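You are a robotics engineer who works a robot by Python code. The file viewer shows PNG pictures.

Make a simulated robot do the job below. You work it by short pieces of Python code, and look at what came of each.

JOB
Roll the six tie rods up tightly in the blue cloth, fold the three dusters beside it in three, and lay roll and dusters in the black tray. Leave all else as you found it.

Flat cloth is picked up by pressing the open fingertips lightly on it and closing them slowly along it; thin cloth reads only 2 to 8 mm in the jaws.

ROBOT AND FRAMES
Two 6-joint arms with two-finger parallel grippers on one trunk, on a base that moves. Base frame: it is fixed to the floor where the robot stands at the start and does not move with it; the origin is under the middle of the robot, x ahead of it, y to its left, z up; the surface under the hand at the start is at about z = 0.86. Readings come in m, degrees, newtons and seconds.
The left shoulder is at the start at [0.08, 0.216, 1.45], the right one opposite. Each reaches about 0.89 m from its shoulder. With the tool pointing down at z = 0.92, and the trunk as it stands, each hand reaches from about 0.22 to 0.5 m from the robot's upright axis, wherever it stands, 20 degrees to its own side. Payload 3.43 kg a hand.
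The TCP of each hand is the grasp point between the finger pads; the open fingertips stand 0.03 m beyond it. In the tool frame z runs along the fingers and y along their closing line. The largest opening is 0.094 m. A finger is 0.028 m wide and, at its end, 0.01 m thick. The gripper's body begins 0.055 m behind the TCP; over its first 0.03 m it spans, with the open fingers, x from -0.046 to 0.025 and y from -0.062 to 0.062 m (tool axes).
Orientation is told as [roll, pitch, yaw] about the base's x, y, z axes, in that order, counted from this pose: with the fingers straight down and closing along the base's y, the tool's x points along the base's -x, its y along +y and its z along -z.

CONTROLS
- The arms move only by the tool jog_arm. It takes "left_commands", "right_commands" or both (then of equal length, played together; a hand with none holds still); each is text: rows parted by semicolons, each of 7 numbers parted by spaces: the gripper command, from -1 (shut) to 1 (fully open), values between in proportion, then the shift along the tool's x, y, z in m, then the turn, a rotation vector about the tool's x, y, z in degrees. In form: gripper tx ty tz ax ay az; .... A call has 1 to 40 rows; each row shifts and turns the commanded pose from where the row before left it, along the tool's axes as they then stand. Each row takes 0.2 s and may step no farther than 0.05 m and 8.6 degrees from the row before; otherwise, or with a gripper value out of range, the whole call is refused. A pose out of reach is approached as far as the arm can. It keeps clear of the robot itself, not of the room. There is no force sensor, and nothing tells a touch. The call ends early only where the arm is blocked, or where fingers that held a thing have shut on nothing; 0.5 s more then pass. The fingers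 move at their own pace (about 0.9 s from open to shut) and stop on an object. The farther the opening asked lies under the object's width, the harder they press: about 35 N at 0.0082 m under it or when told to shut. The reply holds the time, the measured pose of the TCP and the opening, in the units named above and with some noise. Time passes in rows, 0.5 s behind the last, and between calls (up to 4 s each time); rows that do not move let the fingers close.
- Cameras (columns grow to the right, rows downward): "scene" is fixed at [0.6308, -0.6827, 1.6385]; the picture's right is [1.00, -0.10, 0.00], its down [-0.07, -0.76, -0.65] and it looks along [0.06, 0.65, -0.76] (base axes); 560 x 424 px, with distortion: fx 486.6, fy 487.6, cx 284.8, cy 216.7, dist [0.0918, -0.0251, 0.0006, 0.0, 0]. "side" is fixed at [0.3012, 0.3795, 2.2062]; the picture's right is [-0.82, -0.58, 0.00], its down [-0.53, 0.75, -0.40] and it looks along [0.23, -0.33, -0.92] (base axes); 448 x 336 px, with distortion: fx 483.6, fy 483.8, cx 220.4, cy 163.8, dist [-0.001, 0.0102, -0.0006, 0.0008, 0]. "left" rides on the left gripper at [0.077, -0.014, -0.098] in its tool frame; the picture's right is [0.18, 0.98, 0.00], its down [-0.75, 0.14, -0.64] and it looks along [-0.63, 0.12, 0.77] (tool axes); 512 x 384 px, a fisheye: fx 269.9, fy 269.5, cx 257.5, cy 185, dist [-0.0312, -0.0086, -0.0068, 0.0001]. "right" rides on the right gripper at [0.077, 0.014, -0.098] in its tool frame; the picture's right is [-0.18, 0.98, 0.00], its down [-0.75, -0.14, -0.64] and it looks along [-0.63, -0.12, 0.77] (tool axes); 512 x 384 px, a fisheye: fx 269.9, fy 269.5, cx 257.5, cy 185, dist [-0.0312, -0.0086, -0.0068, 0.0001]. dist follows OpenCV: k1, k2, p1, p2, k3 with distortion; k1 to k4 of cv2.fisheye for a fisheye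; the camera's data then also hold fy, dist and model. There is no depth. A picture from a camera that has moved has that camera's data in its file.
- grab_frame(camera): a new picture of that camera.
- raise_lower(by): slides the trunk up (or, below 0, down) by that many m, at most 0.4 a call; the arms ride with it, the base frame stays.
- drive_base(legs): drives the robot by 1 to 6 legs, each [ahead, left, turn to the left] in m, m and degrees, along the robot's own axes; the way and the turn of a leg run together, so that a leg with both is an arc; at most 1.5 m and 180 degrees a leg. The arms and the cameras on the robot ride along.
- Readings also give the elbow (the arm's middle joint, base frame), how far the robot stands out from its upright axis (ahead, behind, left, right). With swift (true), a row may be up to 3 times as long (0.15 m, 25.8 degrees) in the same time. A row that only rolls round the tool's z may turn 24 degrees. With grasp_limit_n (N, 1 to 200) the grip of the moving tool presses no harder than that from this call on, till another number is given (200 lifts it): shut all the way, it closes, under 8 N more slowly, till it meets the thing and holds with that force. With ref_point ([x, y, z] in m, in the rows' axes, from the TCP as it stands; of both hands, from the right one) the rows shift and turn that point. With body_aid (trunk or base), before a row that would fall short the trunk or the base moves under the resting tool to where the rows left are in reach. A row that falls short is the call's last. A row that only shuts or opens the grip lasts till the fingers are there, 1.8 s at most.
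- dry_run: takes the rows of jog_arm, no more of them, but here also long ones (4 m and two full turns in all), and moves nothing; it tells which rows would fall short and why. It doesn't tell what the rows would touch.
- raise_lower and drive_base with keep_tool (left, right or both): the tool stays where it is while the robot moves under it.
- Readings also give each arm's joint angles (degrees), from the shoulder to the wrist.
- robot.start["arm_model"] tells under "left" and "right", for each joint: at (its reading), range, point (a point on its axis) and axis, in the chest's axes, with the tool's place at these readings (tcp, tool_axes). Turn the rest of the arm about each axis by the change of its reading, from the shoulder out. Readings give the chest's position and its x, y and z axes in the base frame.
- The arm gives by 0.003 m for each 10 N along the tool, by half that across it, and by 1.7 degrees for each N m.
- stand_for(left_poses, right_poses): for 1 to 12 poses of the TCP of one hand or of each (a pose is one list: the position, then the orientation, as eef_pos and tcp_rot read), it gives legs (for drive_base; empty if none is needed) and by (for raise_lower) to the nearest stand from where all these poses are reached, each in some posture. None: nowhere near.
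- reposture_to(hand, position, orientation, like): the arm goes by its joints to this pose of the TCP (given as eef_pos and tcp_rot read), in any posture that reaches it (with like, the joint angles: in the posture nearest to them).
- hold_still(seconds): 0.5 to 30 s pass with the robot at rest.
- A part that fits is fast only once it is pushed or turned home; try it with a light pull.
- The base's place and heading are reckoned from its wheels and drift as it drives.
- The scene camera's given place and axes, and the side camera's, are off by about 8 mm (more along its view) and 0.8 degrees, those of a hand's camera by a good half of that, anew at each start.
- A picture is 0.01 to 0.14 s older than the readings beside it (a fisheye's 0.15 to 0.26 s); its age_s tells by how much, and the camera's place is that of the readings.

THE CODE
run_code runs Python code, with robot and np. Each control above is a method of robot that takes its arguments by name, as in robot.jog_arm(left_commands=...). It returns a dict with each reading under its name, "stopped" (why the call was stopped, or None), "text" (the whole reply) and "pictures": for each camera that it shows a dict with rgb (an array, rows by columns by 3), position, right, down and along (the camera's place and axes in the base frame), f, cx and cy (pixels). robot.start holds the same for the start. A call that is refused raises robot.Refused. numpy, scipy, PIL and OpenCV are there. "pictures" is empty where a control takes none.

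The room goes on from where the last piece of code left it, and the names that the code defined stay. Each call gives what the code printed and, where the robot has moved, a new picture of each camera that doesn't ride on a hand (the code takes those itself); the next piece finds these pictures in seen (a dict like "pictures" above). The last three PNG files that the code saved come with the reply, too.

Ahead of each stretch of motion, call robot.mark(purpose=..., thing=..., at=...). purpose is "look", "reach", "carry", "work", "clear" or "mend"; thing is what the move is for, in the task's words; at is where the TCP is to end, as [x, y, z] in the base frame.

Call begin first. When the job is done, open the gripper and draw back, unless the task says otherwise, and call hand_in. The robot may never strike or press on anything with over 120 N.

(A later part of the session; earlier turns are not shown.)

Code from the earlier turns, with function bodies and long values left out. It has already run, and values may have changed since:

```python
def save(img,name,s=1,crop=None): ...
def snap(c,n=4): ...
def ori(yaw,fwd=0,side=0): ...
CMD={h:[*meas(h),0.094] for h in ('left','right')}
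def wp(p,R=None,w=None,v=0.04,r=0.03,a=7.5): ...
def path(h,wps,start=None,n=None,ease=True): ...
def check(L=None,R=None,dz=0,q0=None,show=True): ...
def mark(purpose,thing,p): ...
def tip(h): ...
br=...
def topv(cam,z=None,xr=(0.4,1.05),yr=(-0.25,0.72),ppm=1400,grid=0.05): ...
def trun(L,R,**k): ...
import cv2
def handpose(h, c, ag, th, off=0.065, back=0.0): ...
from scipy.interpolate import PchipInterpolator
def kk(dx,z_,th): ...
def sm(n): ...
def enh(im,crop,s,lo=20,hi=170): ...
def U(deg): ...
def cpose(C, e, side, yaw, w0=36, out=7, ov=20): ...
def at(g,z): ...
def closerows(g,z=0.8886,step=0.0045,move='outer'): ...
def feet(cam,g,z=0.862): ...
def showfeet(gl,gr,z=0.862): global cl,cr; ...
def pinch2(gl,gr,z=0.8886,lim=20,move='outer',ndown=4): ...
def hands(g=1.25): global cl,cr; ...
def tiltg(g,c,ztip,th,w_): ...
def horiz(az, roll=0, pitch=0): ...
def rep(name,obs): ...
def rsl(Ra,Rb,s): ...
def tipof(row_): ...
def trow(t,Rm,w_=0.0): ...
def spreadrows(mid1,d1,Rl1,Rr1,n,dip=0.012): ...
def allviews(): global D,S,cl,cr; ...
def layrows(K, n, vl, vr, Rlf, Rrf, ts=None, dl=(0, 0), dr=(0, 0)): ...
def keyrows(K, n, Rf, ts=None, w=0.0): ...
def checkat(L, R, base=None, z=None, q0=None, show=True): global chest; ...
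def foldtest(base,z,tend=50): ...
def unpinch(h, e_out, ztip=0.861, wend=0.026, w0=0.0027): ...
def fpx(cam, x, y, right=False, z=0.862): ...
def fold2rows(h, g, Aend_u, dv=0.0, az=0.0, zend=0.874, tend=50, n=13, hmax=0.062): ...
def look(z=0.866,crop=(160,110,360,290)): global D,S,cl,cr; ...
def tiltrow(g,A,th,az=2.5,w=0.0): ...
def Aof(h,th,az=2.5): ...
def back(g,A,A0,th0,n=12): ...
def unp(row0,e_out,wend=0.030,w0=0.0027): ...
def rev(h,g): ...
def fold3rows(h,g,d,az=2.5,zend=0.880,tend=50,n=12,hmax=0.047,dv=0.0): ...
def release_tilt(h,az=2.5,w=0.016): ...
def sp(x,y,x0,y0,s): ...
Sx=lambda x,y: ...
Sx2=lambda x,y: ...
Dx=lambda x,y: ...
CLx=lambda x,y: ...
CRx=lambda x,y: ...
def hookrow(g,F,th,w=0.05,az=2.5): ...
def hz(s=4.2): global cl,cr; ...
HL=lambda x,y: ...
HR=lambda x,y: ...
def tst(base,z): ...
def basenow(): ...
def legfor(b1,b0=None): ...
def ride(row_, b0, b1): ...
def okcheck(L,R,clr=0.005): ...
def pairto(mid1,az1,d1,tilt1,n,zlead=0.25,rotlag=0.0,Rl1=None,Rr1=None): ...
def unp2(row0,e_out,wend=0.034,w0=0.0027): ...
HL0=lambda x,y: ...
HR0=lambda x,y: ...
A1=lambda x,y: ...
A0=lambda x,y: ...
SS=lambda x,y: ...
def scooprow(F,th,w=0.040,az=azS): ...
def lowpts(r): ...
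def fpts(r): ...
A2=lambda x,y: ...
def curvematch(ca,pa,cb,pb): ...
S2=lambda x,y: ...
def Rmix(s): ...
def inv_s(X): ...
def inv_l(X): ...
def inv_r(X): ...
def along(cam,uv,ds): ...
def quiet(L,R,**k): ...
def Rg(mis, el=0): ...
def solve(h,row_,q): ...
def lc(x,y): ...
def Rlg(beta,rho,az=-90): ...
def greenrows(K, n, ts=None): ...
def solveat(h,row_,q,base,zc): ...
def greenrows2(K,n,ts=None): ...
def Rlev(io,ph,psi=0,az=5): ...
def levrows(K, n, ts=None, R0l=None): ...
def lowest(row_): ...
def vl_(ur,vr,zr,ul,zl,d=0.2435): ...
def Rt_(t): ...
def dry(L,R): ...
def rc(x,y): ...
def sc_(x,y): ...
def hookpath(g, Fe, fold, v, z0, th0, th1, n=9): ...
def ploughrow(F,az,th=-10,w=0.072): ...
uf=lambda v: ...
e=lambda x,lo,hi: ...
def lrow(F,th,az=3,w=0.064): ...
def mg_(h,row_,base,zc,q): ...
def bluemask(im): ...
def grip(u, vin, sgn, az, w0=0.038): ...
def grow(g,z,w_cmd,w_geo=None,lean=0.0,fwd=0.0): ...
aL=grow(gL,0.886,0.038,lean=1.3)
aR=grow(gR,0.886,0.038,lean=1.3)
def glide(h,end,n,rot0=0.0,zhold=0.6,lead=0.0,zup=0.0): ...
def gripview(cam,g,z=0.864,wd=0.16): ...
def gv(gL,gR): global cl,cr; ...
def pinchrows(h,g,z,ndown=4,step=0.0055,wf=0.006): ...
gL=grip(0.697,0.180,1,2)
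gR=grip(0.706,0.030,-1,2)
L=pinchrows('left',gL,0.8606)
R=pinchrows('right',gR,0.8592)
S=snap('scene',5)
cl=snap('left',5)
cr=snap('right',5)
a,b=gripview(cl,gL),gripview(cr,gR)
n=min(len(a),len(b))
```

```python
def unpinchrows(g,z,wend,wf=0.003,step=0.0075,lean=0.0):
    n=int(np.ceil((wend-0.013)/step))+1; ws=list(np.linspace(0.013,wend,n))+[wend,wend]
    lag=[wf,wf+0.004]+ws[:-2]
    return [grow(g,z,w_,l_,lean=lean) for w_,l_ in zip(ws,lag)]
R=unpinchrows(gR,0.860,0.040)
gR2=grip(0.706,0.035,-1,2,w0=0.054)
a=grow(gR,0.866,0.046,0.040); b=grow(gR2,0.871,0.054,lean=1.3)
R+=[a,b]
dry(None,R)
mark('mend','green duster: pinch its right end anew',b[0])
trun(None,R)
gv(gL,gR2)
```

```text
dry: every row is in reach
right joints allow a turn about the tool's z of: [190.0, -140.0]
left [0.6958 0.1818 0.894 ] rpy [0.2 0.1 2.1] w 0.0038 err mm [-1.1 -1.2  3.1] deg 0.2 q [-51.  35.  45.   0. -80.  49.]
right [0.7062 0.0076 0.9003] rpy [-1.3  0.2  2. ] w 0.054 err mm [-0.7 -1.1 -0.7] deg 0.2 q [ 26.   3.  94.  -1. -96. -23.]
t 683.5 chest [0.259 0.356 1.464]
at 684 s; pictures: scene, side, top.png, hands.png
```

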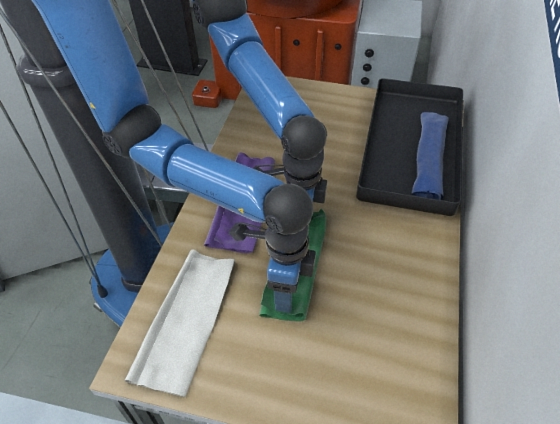

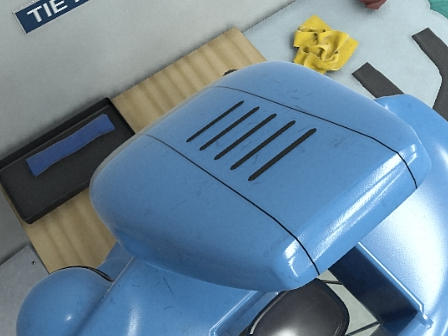

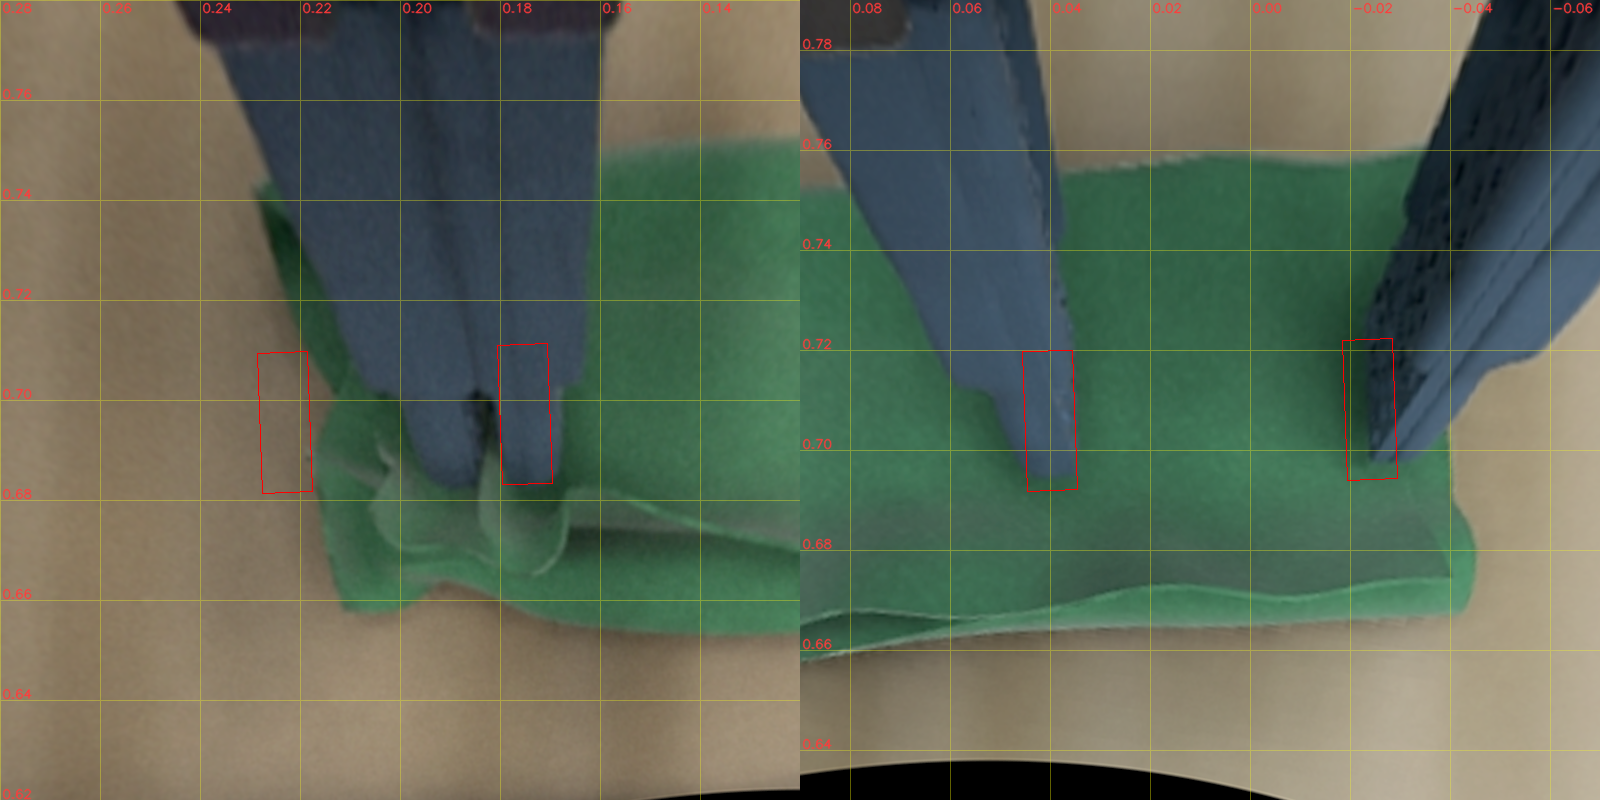

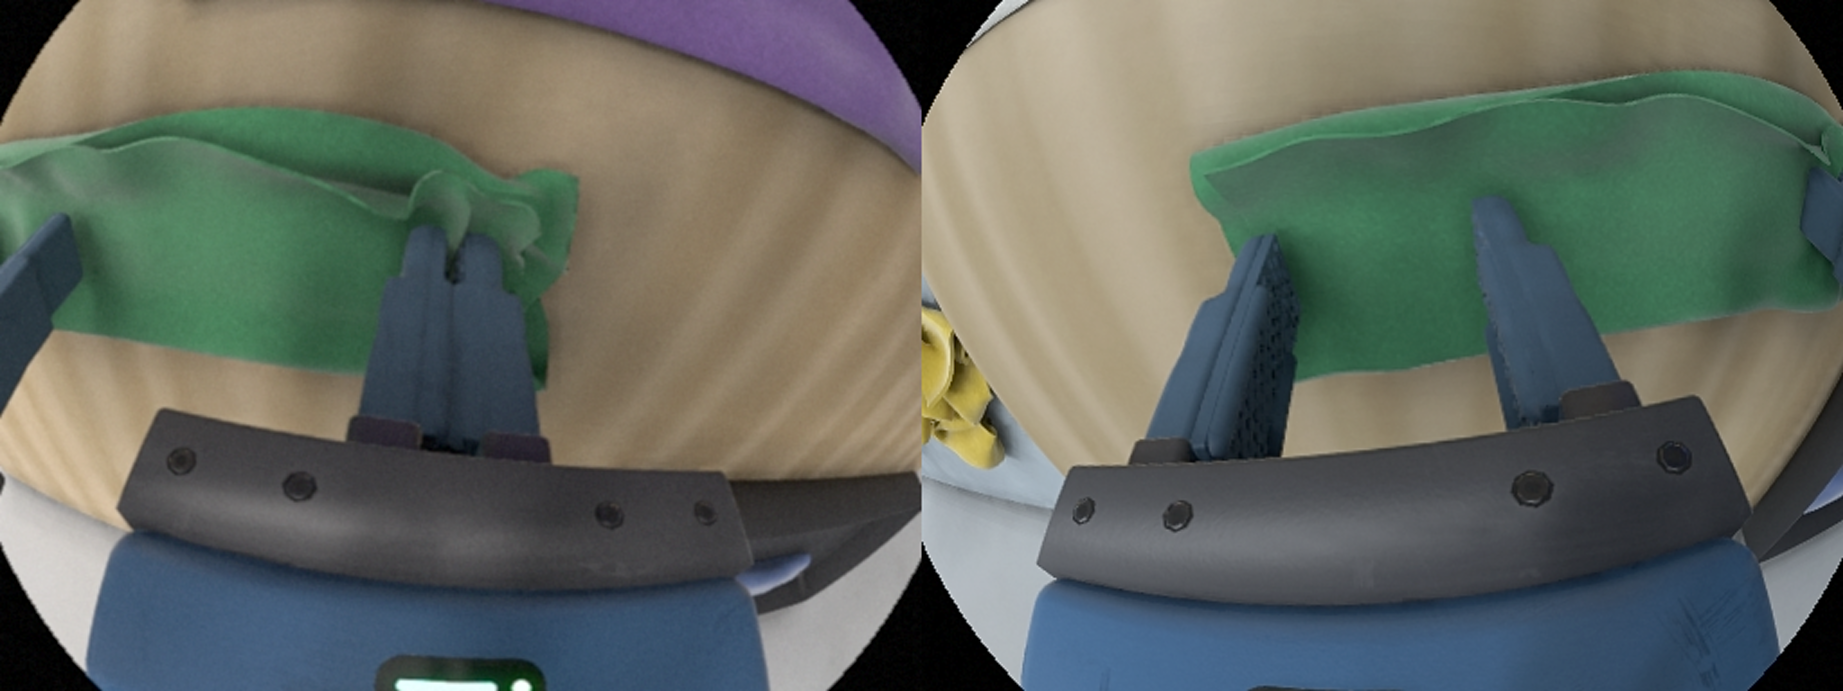

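```python
def pinchrows(h,g,z,ndown=4,step=0.006,wf=0.005,lean=0.2):
    a=grow(g,z,g['w0'],lean=lean)
    rows=path(h,[wp(a[0],a[1],g['w0'],v=0.012)],n=ndown)
    n=int(np.ceil(g['w0']/step))
    for i in range(1,n+1):
        w_=g['w0']*(1-i/n); wl=max(g['w0']*(1-max(i-1,0)/n),wf)
        rows.append(grow(g,z,w_,wl,lean=lean))
    rows.append(grow(g,z+0.0015,0.0,wf,lean=0))
    return rows
gR2=grip(0.705,0.026,-1,2,w0=0.054)
R=pinchrows('right',gR2,0.857,ndown=3)
dry(None,R)
mark('reach','green duster',R[-1][0])
trun(None,R,grasp_limit_n=25)
cl=snap('left',4); cr=snap('right',4)
save(np.hstack([enh(cl['rgb'],(150,40,370,240),4,20,170),enh(cr['rgb'],(120,40,340,240),4,20,170)]),'hands.png')
S=snap('scene',5); save(enh(S['rgb'],(230,170,360,330),6,10,200),'s.png')
```

```text
dry: every row is in reach
right joints allow a turn about the tool's z of: [190.0, -150.0]
left [0.6956 0.1817 0.8941] rpy [0.1 0.  2.1] w 0.0034 err mm [-1.3 -1.3  3.2] deg 0.1 q [-51.  35.  45.   0. -80.  49.]
right [0.7064 0.0202 0.893 ] rpy [-0.5 -0.6  1.6] w 0.0023 err mm [ 1.3 -3.3  4.5] deg 0.9 q [ 25.   2.  93.  -0. -95. -22.]
t 686.9 chest [0.258 0.356 1.464]
at 687 s; pictures: scene, side, hands.png, s.png
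```

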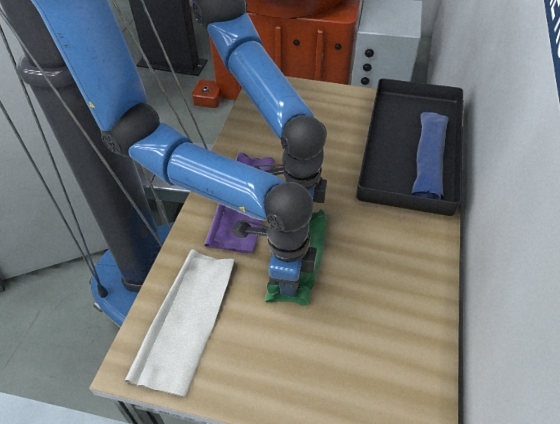

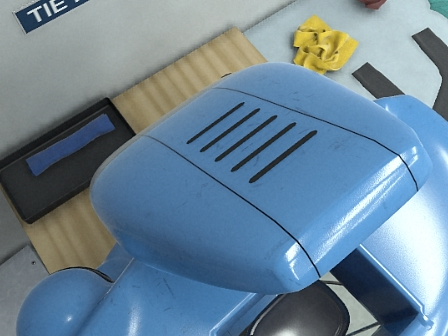

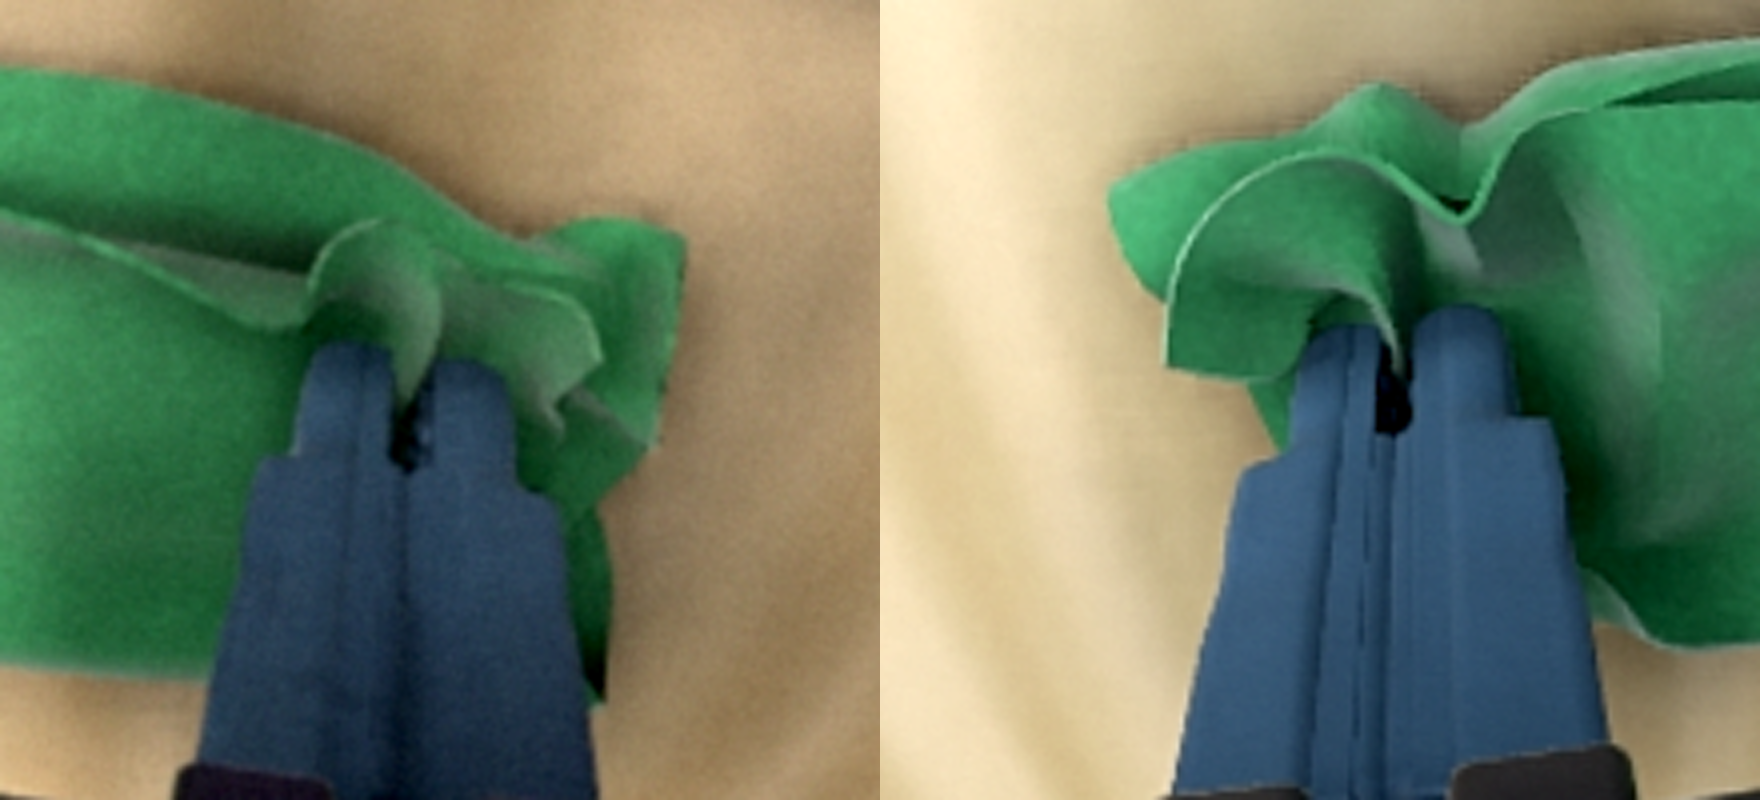

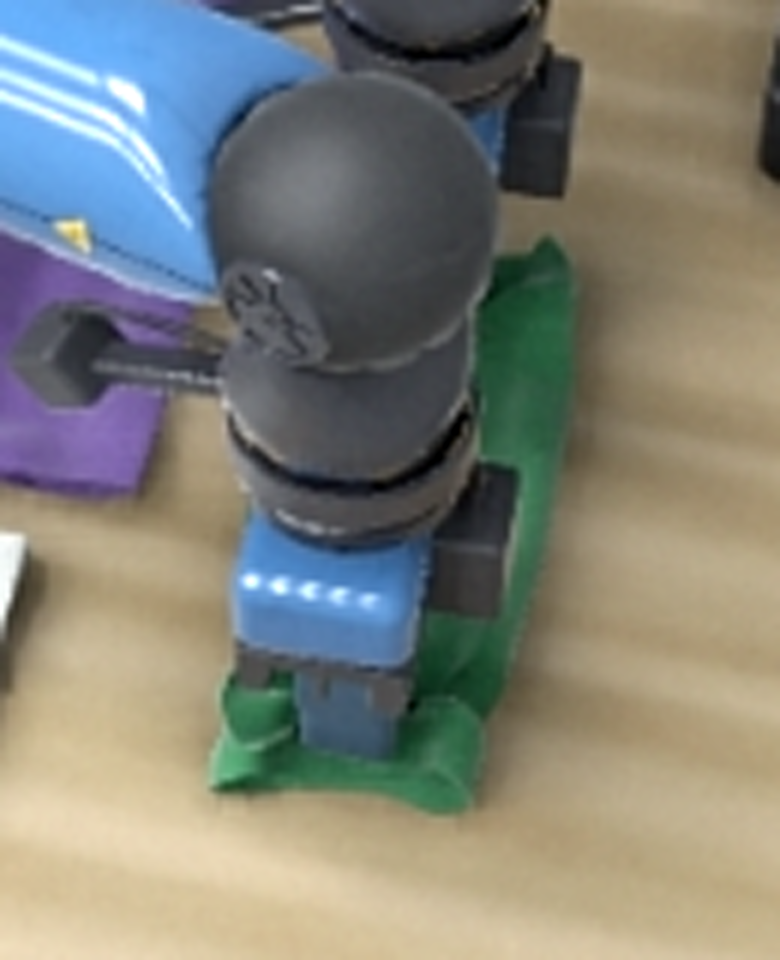

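```python
tl,tr=tip('left'),tip('right'); print(tl,tr)
L=[trow([tl[0],tl[1]+0.001-0.002*s,0.861+0.022*s],CMD['left'][1],0.0) for s in sm(4)]
R=[trow([tr[0]-0.001,tr[1]+0.002,0.8595+0.0225*s],CMD['right'][1],0.0) for s in sm(4)]
dry(L,R)
mark('carry','green duster',[0.862,0.37,0.897])
trun(L,R)
cl=snap('left',4); cr=snap('right',4)
save(np.hstack([enh(cl['rgb'],(100,20,370,260),3.3,20,170),enh(cr['rgb'],(120,20,390,260),3.3,20,170)]),'hands.png')
S=snap('scene',5); save(enh(S['rgb'],(230,170,360,330),6,10,200),'s.png')
```

```text
[0.6956 0.1817 0.8641] [0.7067 0.0199 0.863 ]
dry: every row is in reach
left joints allow a turn about the tool's z of: [220.0, -120.0]
right joints allow a turn about the tool's z of: [190.0, -150.0]
left [0.6944 0.1799 0.9116] rpy [0.2 0.3 2.1] w 0.003 err mm [-1.2 -0.8 -1.4] deg 0.4 q [-52.  34.  50.   0. -85.  49.]
right [0.7053 0.0209 0.9113] rpy [0.  0.2 2. ] w 0.0023 err mm [-0.4 -1.1 -0.7] deg 0.2 q [ 25.   2.  97.  -0. -99. -22.]
t 688.8 chest [0.26  0.355 1.464]
at 689 s; pictures: scene, side, hands.png, s.png
```

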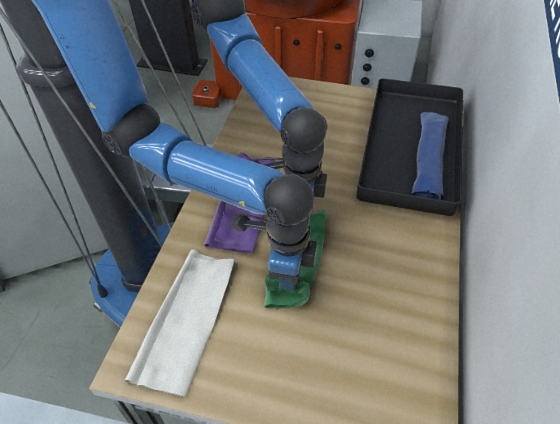

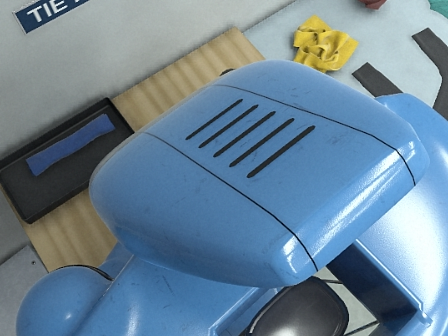

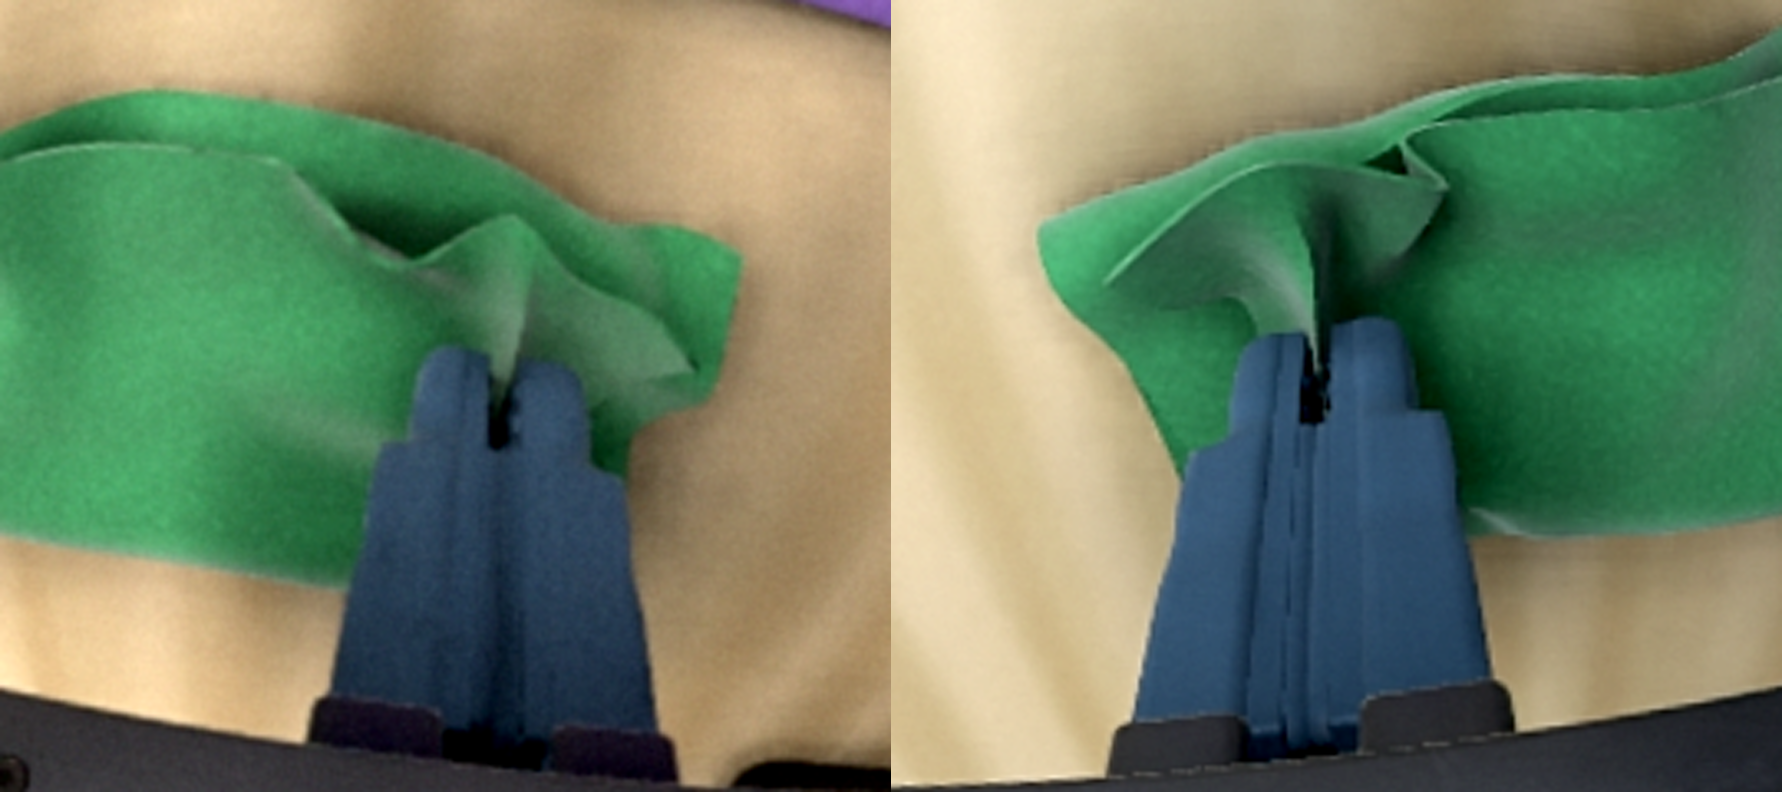

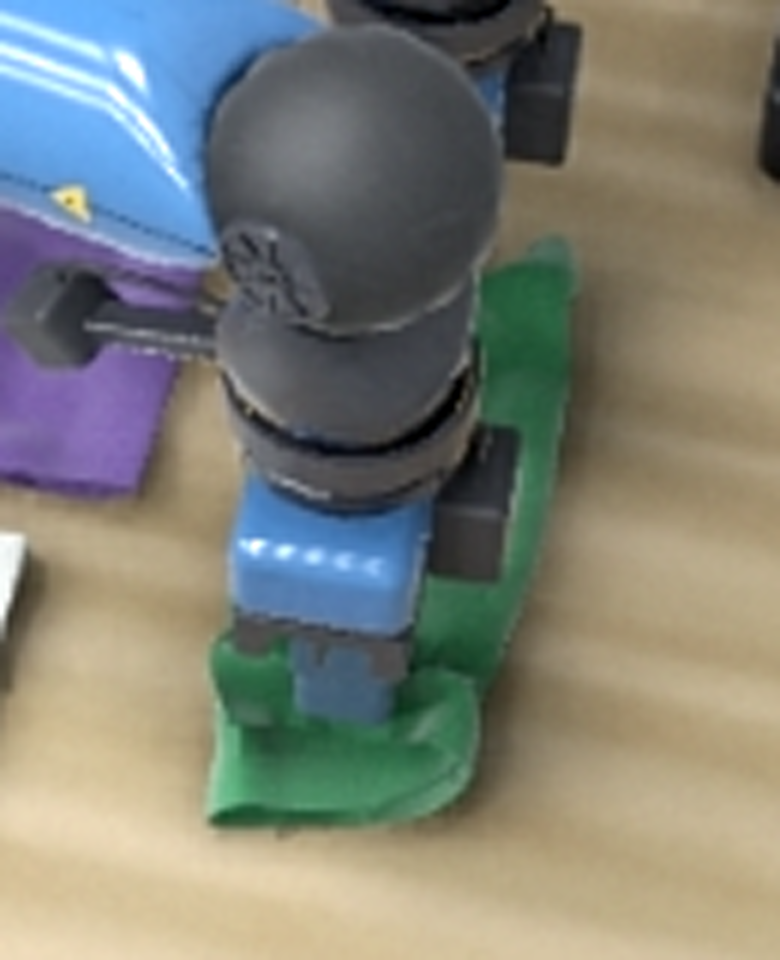

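```python
gL=grip(0.697,0.181,1,2); gR=grip(0.7055,0.023,-1,2)
def both_unpinch(gL,gR,zl,zr,wl,wr,n=6):
    out=[]
    for g,z,we in ((gL,zl,wl),(gR,zr,wr)):
        ws=list(np.linspace(0.013,we,n))+[we,we]; lag=[0.003,0.007]+ws[:-2]
        out.append([grow(g,z,w_,l_) for w_,l_ in zip(ws,lag)])
    return out
dl=grow(gL,0.8612,0.0,0.003); dr=grow(gR,0.860,0.0,0.003)
L=path('left',[wp(dl[0],dl[1],0.0,v=0.01)],n=3); R=path('right',[wp(dr[0],dr[1],0.0,v=0.01)],n=3)
uL,uR=both_unpinch(gL,gR,0.8612,0.860,0.040,0.050); L+=uL; R+=uR
def trowT(h,F,az,w,lean=0.0,wgeo=None):
    # F: far (inner) finger's pad edge; lean>0: near finger lower
    wgeo=w if wgeo is None else wgeo
    r_=hookrow({'R':ori(az-90 if h=='left' else az+90)},F,lean,w=wgeo,az=az); r_[2]=w; return r_
aL=trowT('left',[0.692,0.185,0.888],2,0.05,2); aR=trowT('right',[0.703,0.02,0.888],3,0.05,2)
L+=path('left',[wp(L[-1][0]+[0,0,0.016],None,None,v=0.01,r=0.008),wp((L[-1][0]+aL[0])/2+[0,0.006,0.02],rsl(L[-1][1],aL[1],0.55),0.046,v=0.03,r=0.02,a=8),wp(aL[0],aL[1],0.05,v=0.02,a=8)],start=L[-1],n=14)
R+=path('right',[wp(R[-1][0]+[0,0,0.016],None,None,v=0.01,r=0.008),wp((R[-1][0]+aR[0])/2+[0,-0.008,0.02],rsl(R[-1][1],aR[1],0.55),0.05,v=0.03,r=0.02,a=8),wp(aR[0],aR[1],0.05,v=0.02,a=8)],start=R[-1],n=14)
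print(len(L),len(R)); check(L,R); dry(L,R)
mark('mend','green duster: grip it anew by its folded edge',aR[0])
trun(L,R)
cl=snap('left',4); cr=snap('right',4)
save(np.hstack([br(cl['rgb'],1.25),br(cr['rgb'],1.25)]),'hands.png',1.8)
S=snap('scene',5); save(enh(S['rgb'],(230,170,360,330),6,10,200),'s.png')
save(np.hstack([br(topv(cl,0.865,xr=(.60,.78),yr=(.09,.27),ppm=4500,grid=0.02),1.3),br(topv(cr,0.865,xr=(.60,.78),yr=(-.07,.11),ppm=4500,grid=0.02),1.3)]),'top.png')
```

```text
26 26
left n 26 margins [ 53.  89.  43. 162.  25. 123.] bad [] maxstep 7 q end [-54.  28.  62.  -2. -89. -39.]
right n 26 margins [ 79.  63.  44. 163.  15.  57.] bad [] maxstep 8 q end [  27.   -3.  103.    1.  -99. -115.]
arm clearance 0.019 at row 0
dry: every row is in reach
left joints allow a turn about the tool's z of: [130.0, -210.0]
right joints allow a turn about the tool's z of: [280.0, -50.0]
left [0.6652 0.1841 0.9163] rpy [  1.7   0.1 -88.4] w 0.0502 err mm [-0.8  0.  -0.8] deg 0.5 q [-54.  28.  62.  -1. -89. -39.]
right [0.6763 0.0177 0.916 ] rpy [-1.9 -0.1 92.8] w 0.0502 err mm [-0.7 -1.  -1.1] deg 0.3 q [  27.   -3.  103.    1.  -99. -115.]
t 695.0 chest [0.26  0.355 1.464]
at 695 s; pictures: scene, side, hands.png, s.png, top.png
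```

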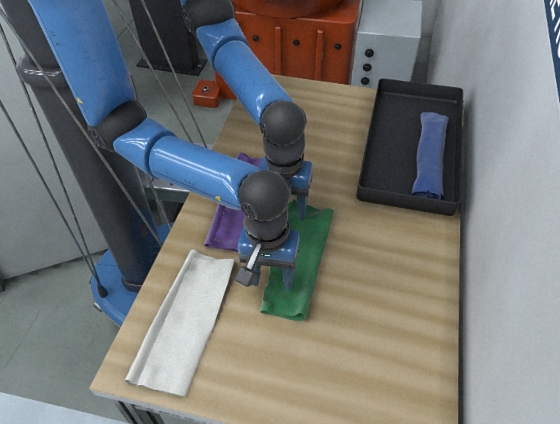

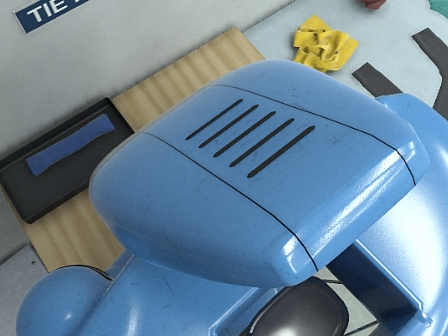

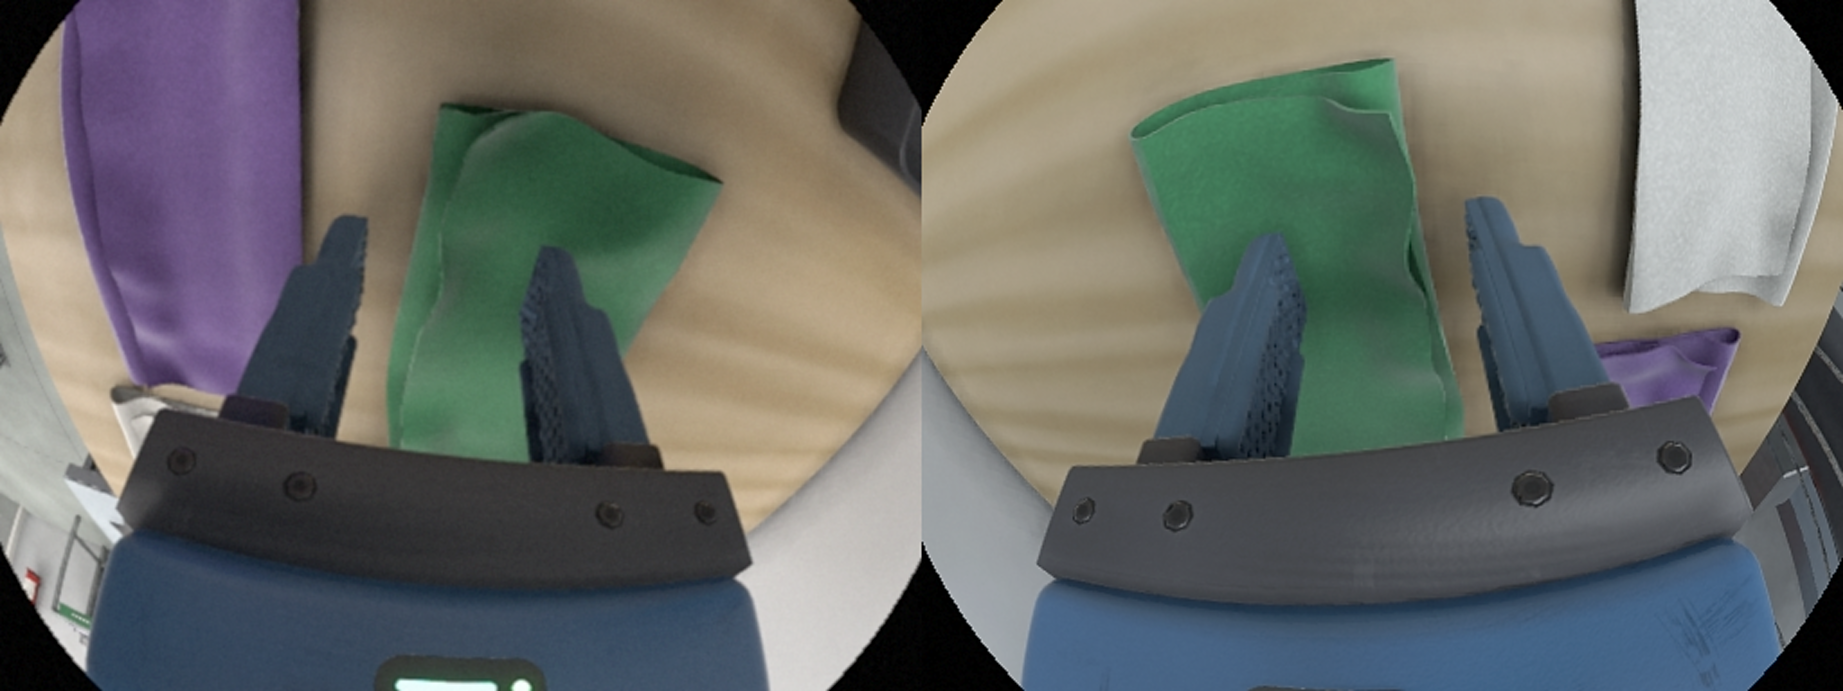

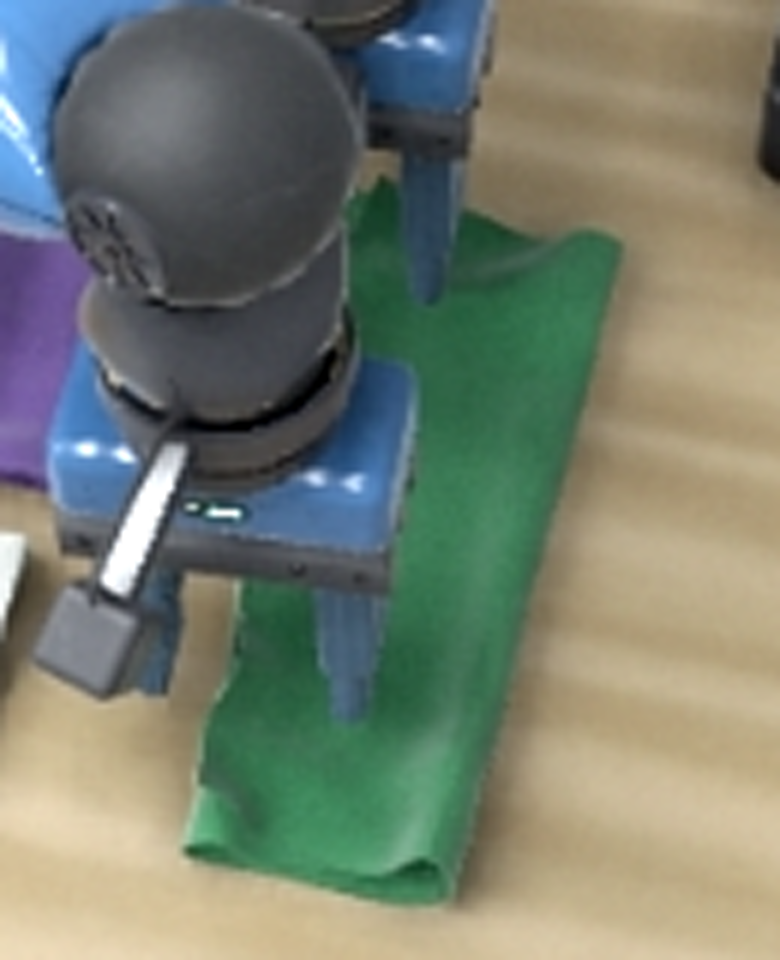

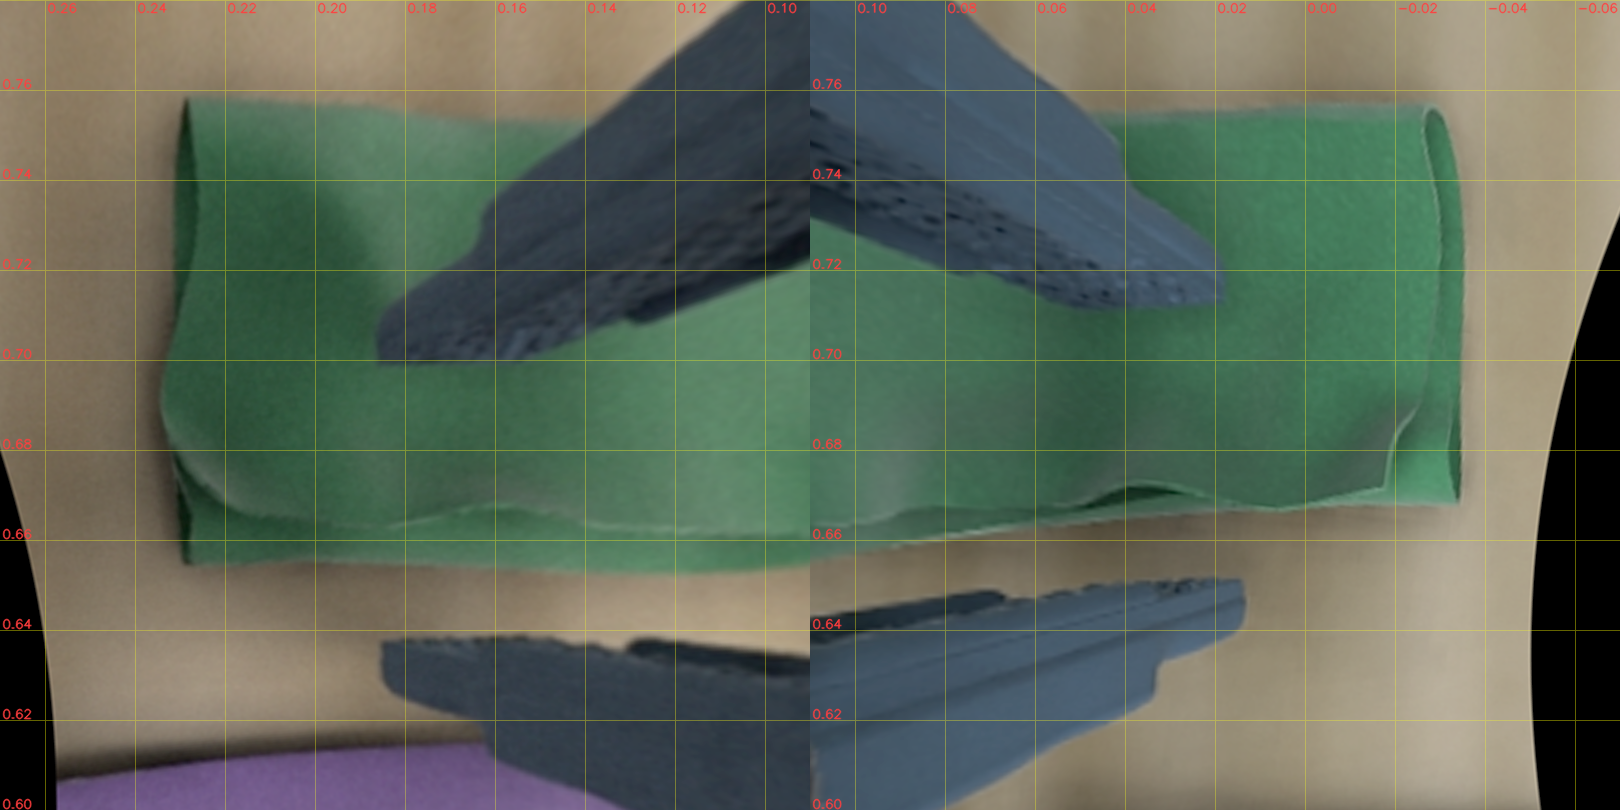

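```python
def edgepinch(h,F,az,w0,z,ndown=4,step=0.006,wf=0.006,lean=2.0):
    F=np.array([F[0],F[1],z]); a=trowT(h,F,az,w0,lean)
    rows=path(h,[wp(a[0],a[1],w0,v=0.012)],n=ndown)
    n=int(np.ceil(w0/step))
    for i in range(1,n+1):
        w_=w0*(1-i/n); wl=max(w0*(1-(i-0.7)/n),wf)
        rows.append(trowT(h,F,az,w_,lean+1.5*i/n,wl))
    rows.append(trowT(h,F+[0,0,0.0003],az,0.0,lean+1.5,wf))
    return rows
FL=(0.695,0.176); FR=(0.706,0.022)
L=edgepinch('left',FL,1,0.048,0.8595); R=edgepinch('right',FR,3,0.048,0.8595)
check(L,R); dry(L,R)
mark('reach','green duster',R[-1][0])
trun(L,R,grasp_limit_n=20)
cl=snap('left',4); cr=snap('right',4)
save(np.hstack([enh(cl['rgb'],(130,10,400,250),3.3,15,170),enh(cr['rgb'],(110,10,380,250),3.3,15,170)]),'hands.png')
S=snap('scene',5); save(enh(S['rgb'],(230,170,360,330),6,10,200),'s.png')
```

```text
left n 13 margins [ 53.  91.  46. 161.  28. 132.] bad [] maxstep 4 q end [-53.  33.  48.  -3. -79. -40.]
right n 13 margins [ 80.  63.  45. 163.  17.  57.] bad [] maxstep 2 q end [  26.   -0.   96.    1.  -92. -114.]
arm clearance 0.036 at row 3
dry: every row is in reach
left joints allow a turn about the tool's z of: [130.0, -210.0]
right joints allow a turn about the tool's z of: [280.0, -50.0]
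left [0.6889 0.1743 0.8924] rpy [  3.5   0.  -89.3] w 0.0065 err mm [-1.3 -1.7  2.8] deg 0.3 q [-53.  33.  48.  -3. -79. -40.]
right [0.7001 0.021  0.8922] rpy [-3.7  0.1 93.2] w 0.0061 err mm [-1.1 -0.8  2.6] deg 0.3 q [  26.   -0.   96.    2.  -92. -114.]
t 698.2 chest [0.258 0.356 1.464]
at 703 s; pictures: scene, side, hands.png, s.png
```

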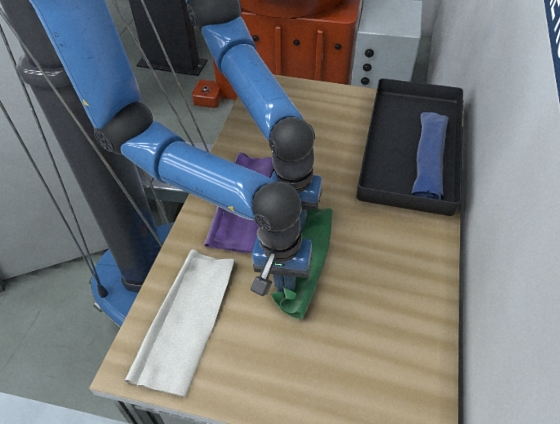

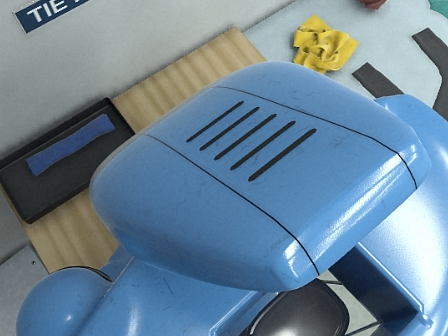

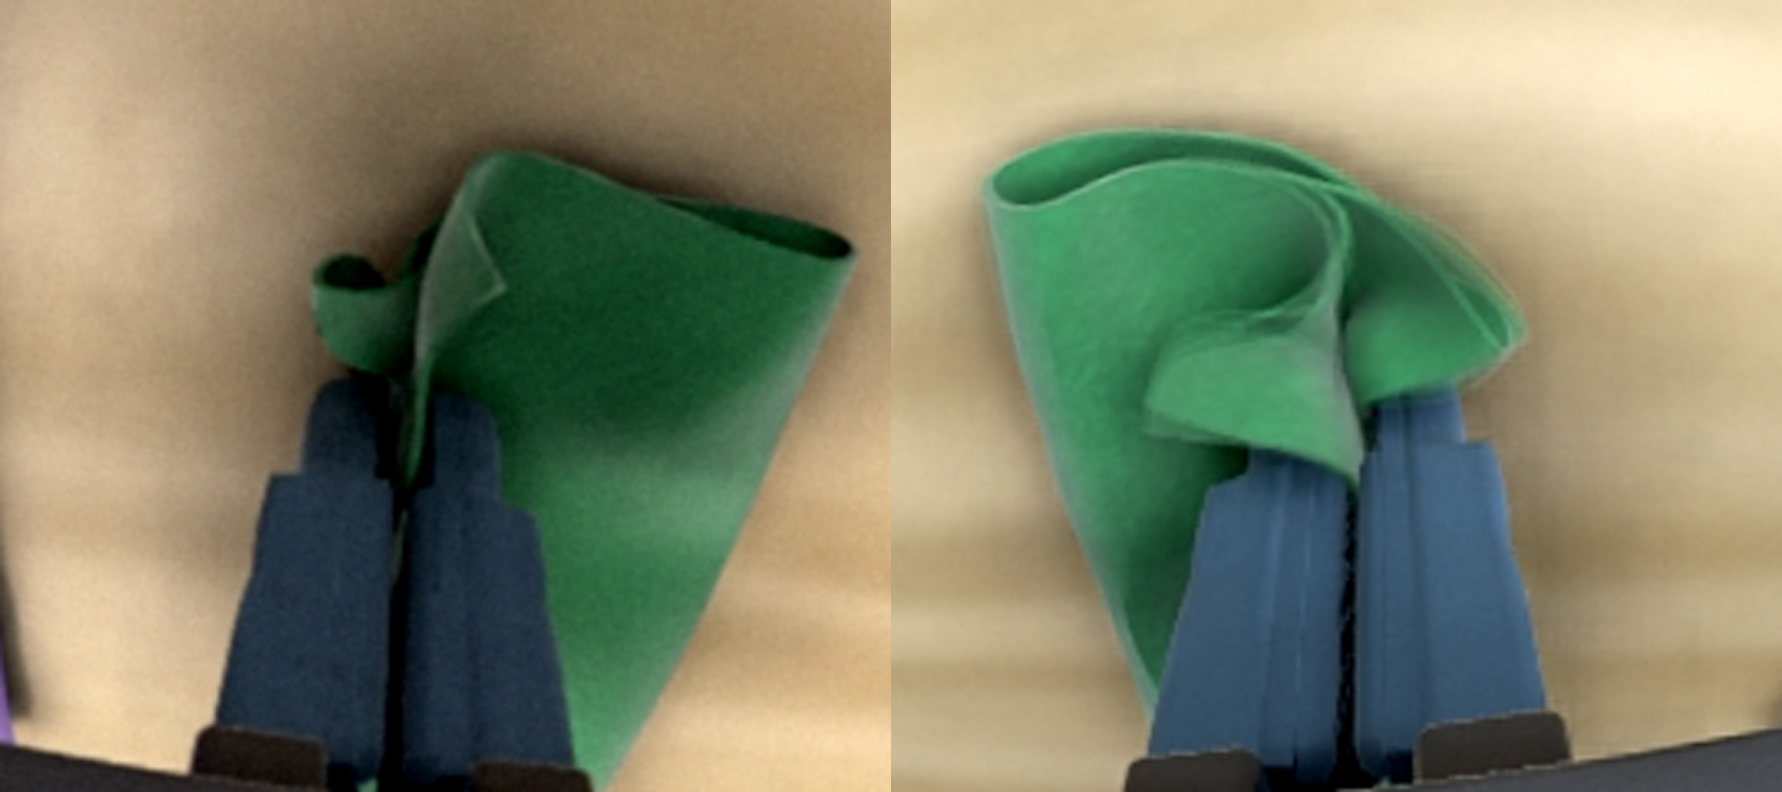

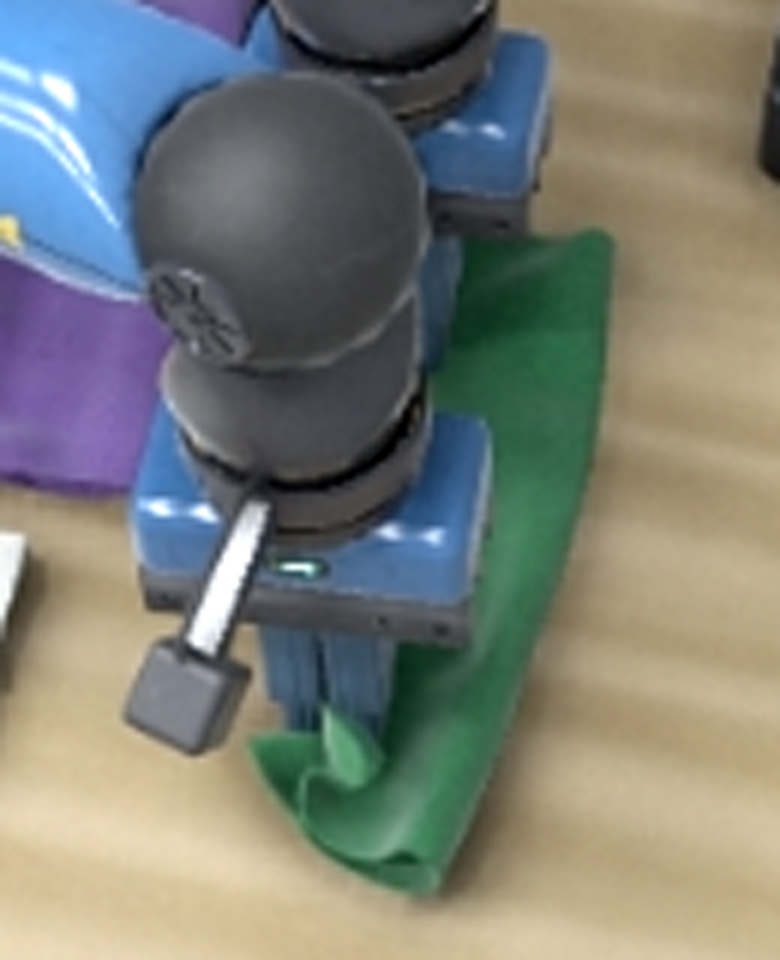

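```python
def pairT(keys,d):
    # keys: (u,v,z,az,lean) of the point midway between both pinches
    L=[];R=[]
    for u,v,z,az,ln in keys:
        for h,o in (('left',L),('right',R)):
            p_,Rm=handpose(h,np.array([u,v,z]),az,ln,off=d/2); o.append([p_,Rm,0.0])
    return L,R
def skeys(K,n,ts=None,ease=0.5):
    K=np.array(K,float); ts=np.linspace(0,1,len(K)) if ts is None else ts
    s=np.linspace(0,1,n+1)[1:]; s=(1-ease)*s+ease*(3*s**2-2*s**3)
    return PchipInterpolator(ts,K)(s)
def pairnow():
    tl,tr=tipof(CMD['left']),tipof(CMD['right']); dd=tl-tr
    return (tl+tr)/2,np.degrees(np.arctan2(dd[1],dd[0]))-90,np.linalg.norm(dd[:2])
m,az0,dG=pairnow(); print(m,az0,dG)
K=[[m[0],m[1],m[2],az0,3.5],[m[0]+0.005,m[1],0.882,az0,4],[m[0]+0.024,m[1]+0.002,0.912,az0,5],[m[0]+0.05,m[1]+0.008,0.948,az0,6]]
L,R=pairT(skeys(K,8,ts=[0,0.27,0.62,1]),dG)
for i in range(3):
    f_=(i+1)/4
    for h,X in (('left',L),('right',R)): X[i]=trow(tipof(X[i]),rsl(CMD[h][1],X[i][1],f_),0.0)
check(L,R); dry(L,R)
mark('carry','green duster',[0.85,0.363,0.90])
trun(L,R)
cl=snap('left',3); cr=snap('right',3)
save(np.hstack([enh(cl['rgb'],(130,10,400,250),3.3,15,170),enh(cr['rgb'],(110,10,380,250),3.3,15,170)]),'hands.png')
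S=snap('scene',4); save(enh(S['rgb'],(250,150,380,310),6,10,200),'s.png')
```

```text
[0.6975 0.0989 0.8596] 4.084206144321286 0.15449680725818093
left n 8 margins [ 54.  88.  47. 160.  24. 131.] bad [] maxstep 2 q end [-50.  36.  59.  -4. -91. -41.]
right n 8 margins [ 82.  66.  44. 162.  11.  58.] bad [] maxstep 2 q end [  22.    7.  103.    2. -104. -111.]
arm clearance 0.037 at row 1
dry: every row is in reach
left joints allow a turn about the tool's z of: [130.0, -210.0]
right joints allow a turn about the tool's z of: [280.0, -60.0]
left [0.7389 0.183  0.9768] rpy [  5.7   0.1 -86.2] w 0.0065 err mm [ 0.1 -0.7 -1. ] deg 0.4 q [-50.  35.  60.  -4. -91. -42.]
right [0.7495 0.0283 0.977 ] rpy [-5.7 -0.1 94. ] w 0.0061 err mm [-0.3 -1.4 -0.8] deg 0.3 q [  23.    7.  103.    2. -104. -111.]
t 710.2 chest [0.26  0.355 1.464]
at 715 s; pictures: scene, side, hands.png, s.png
```

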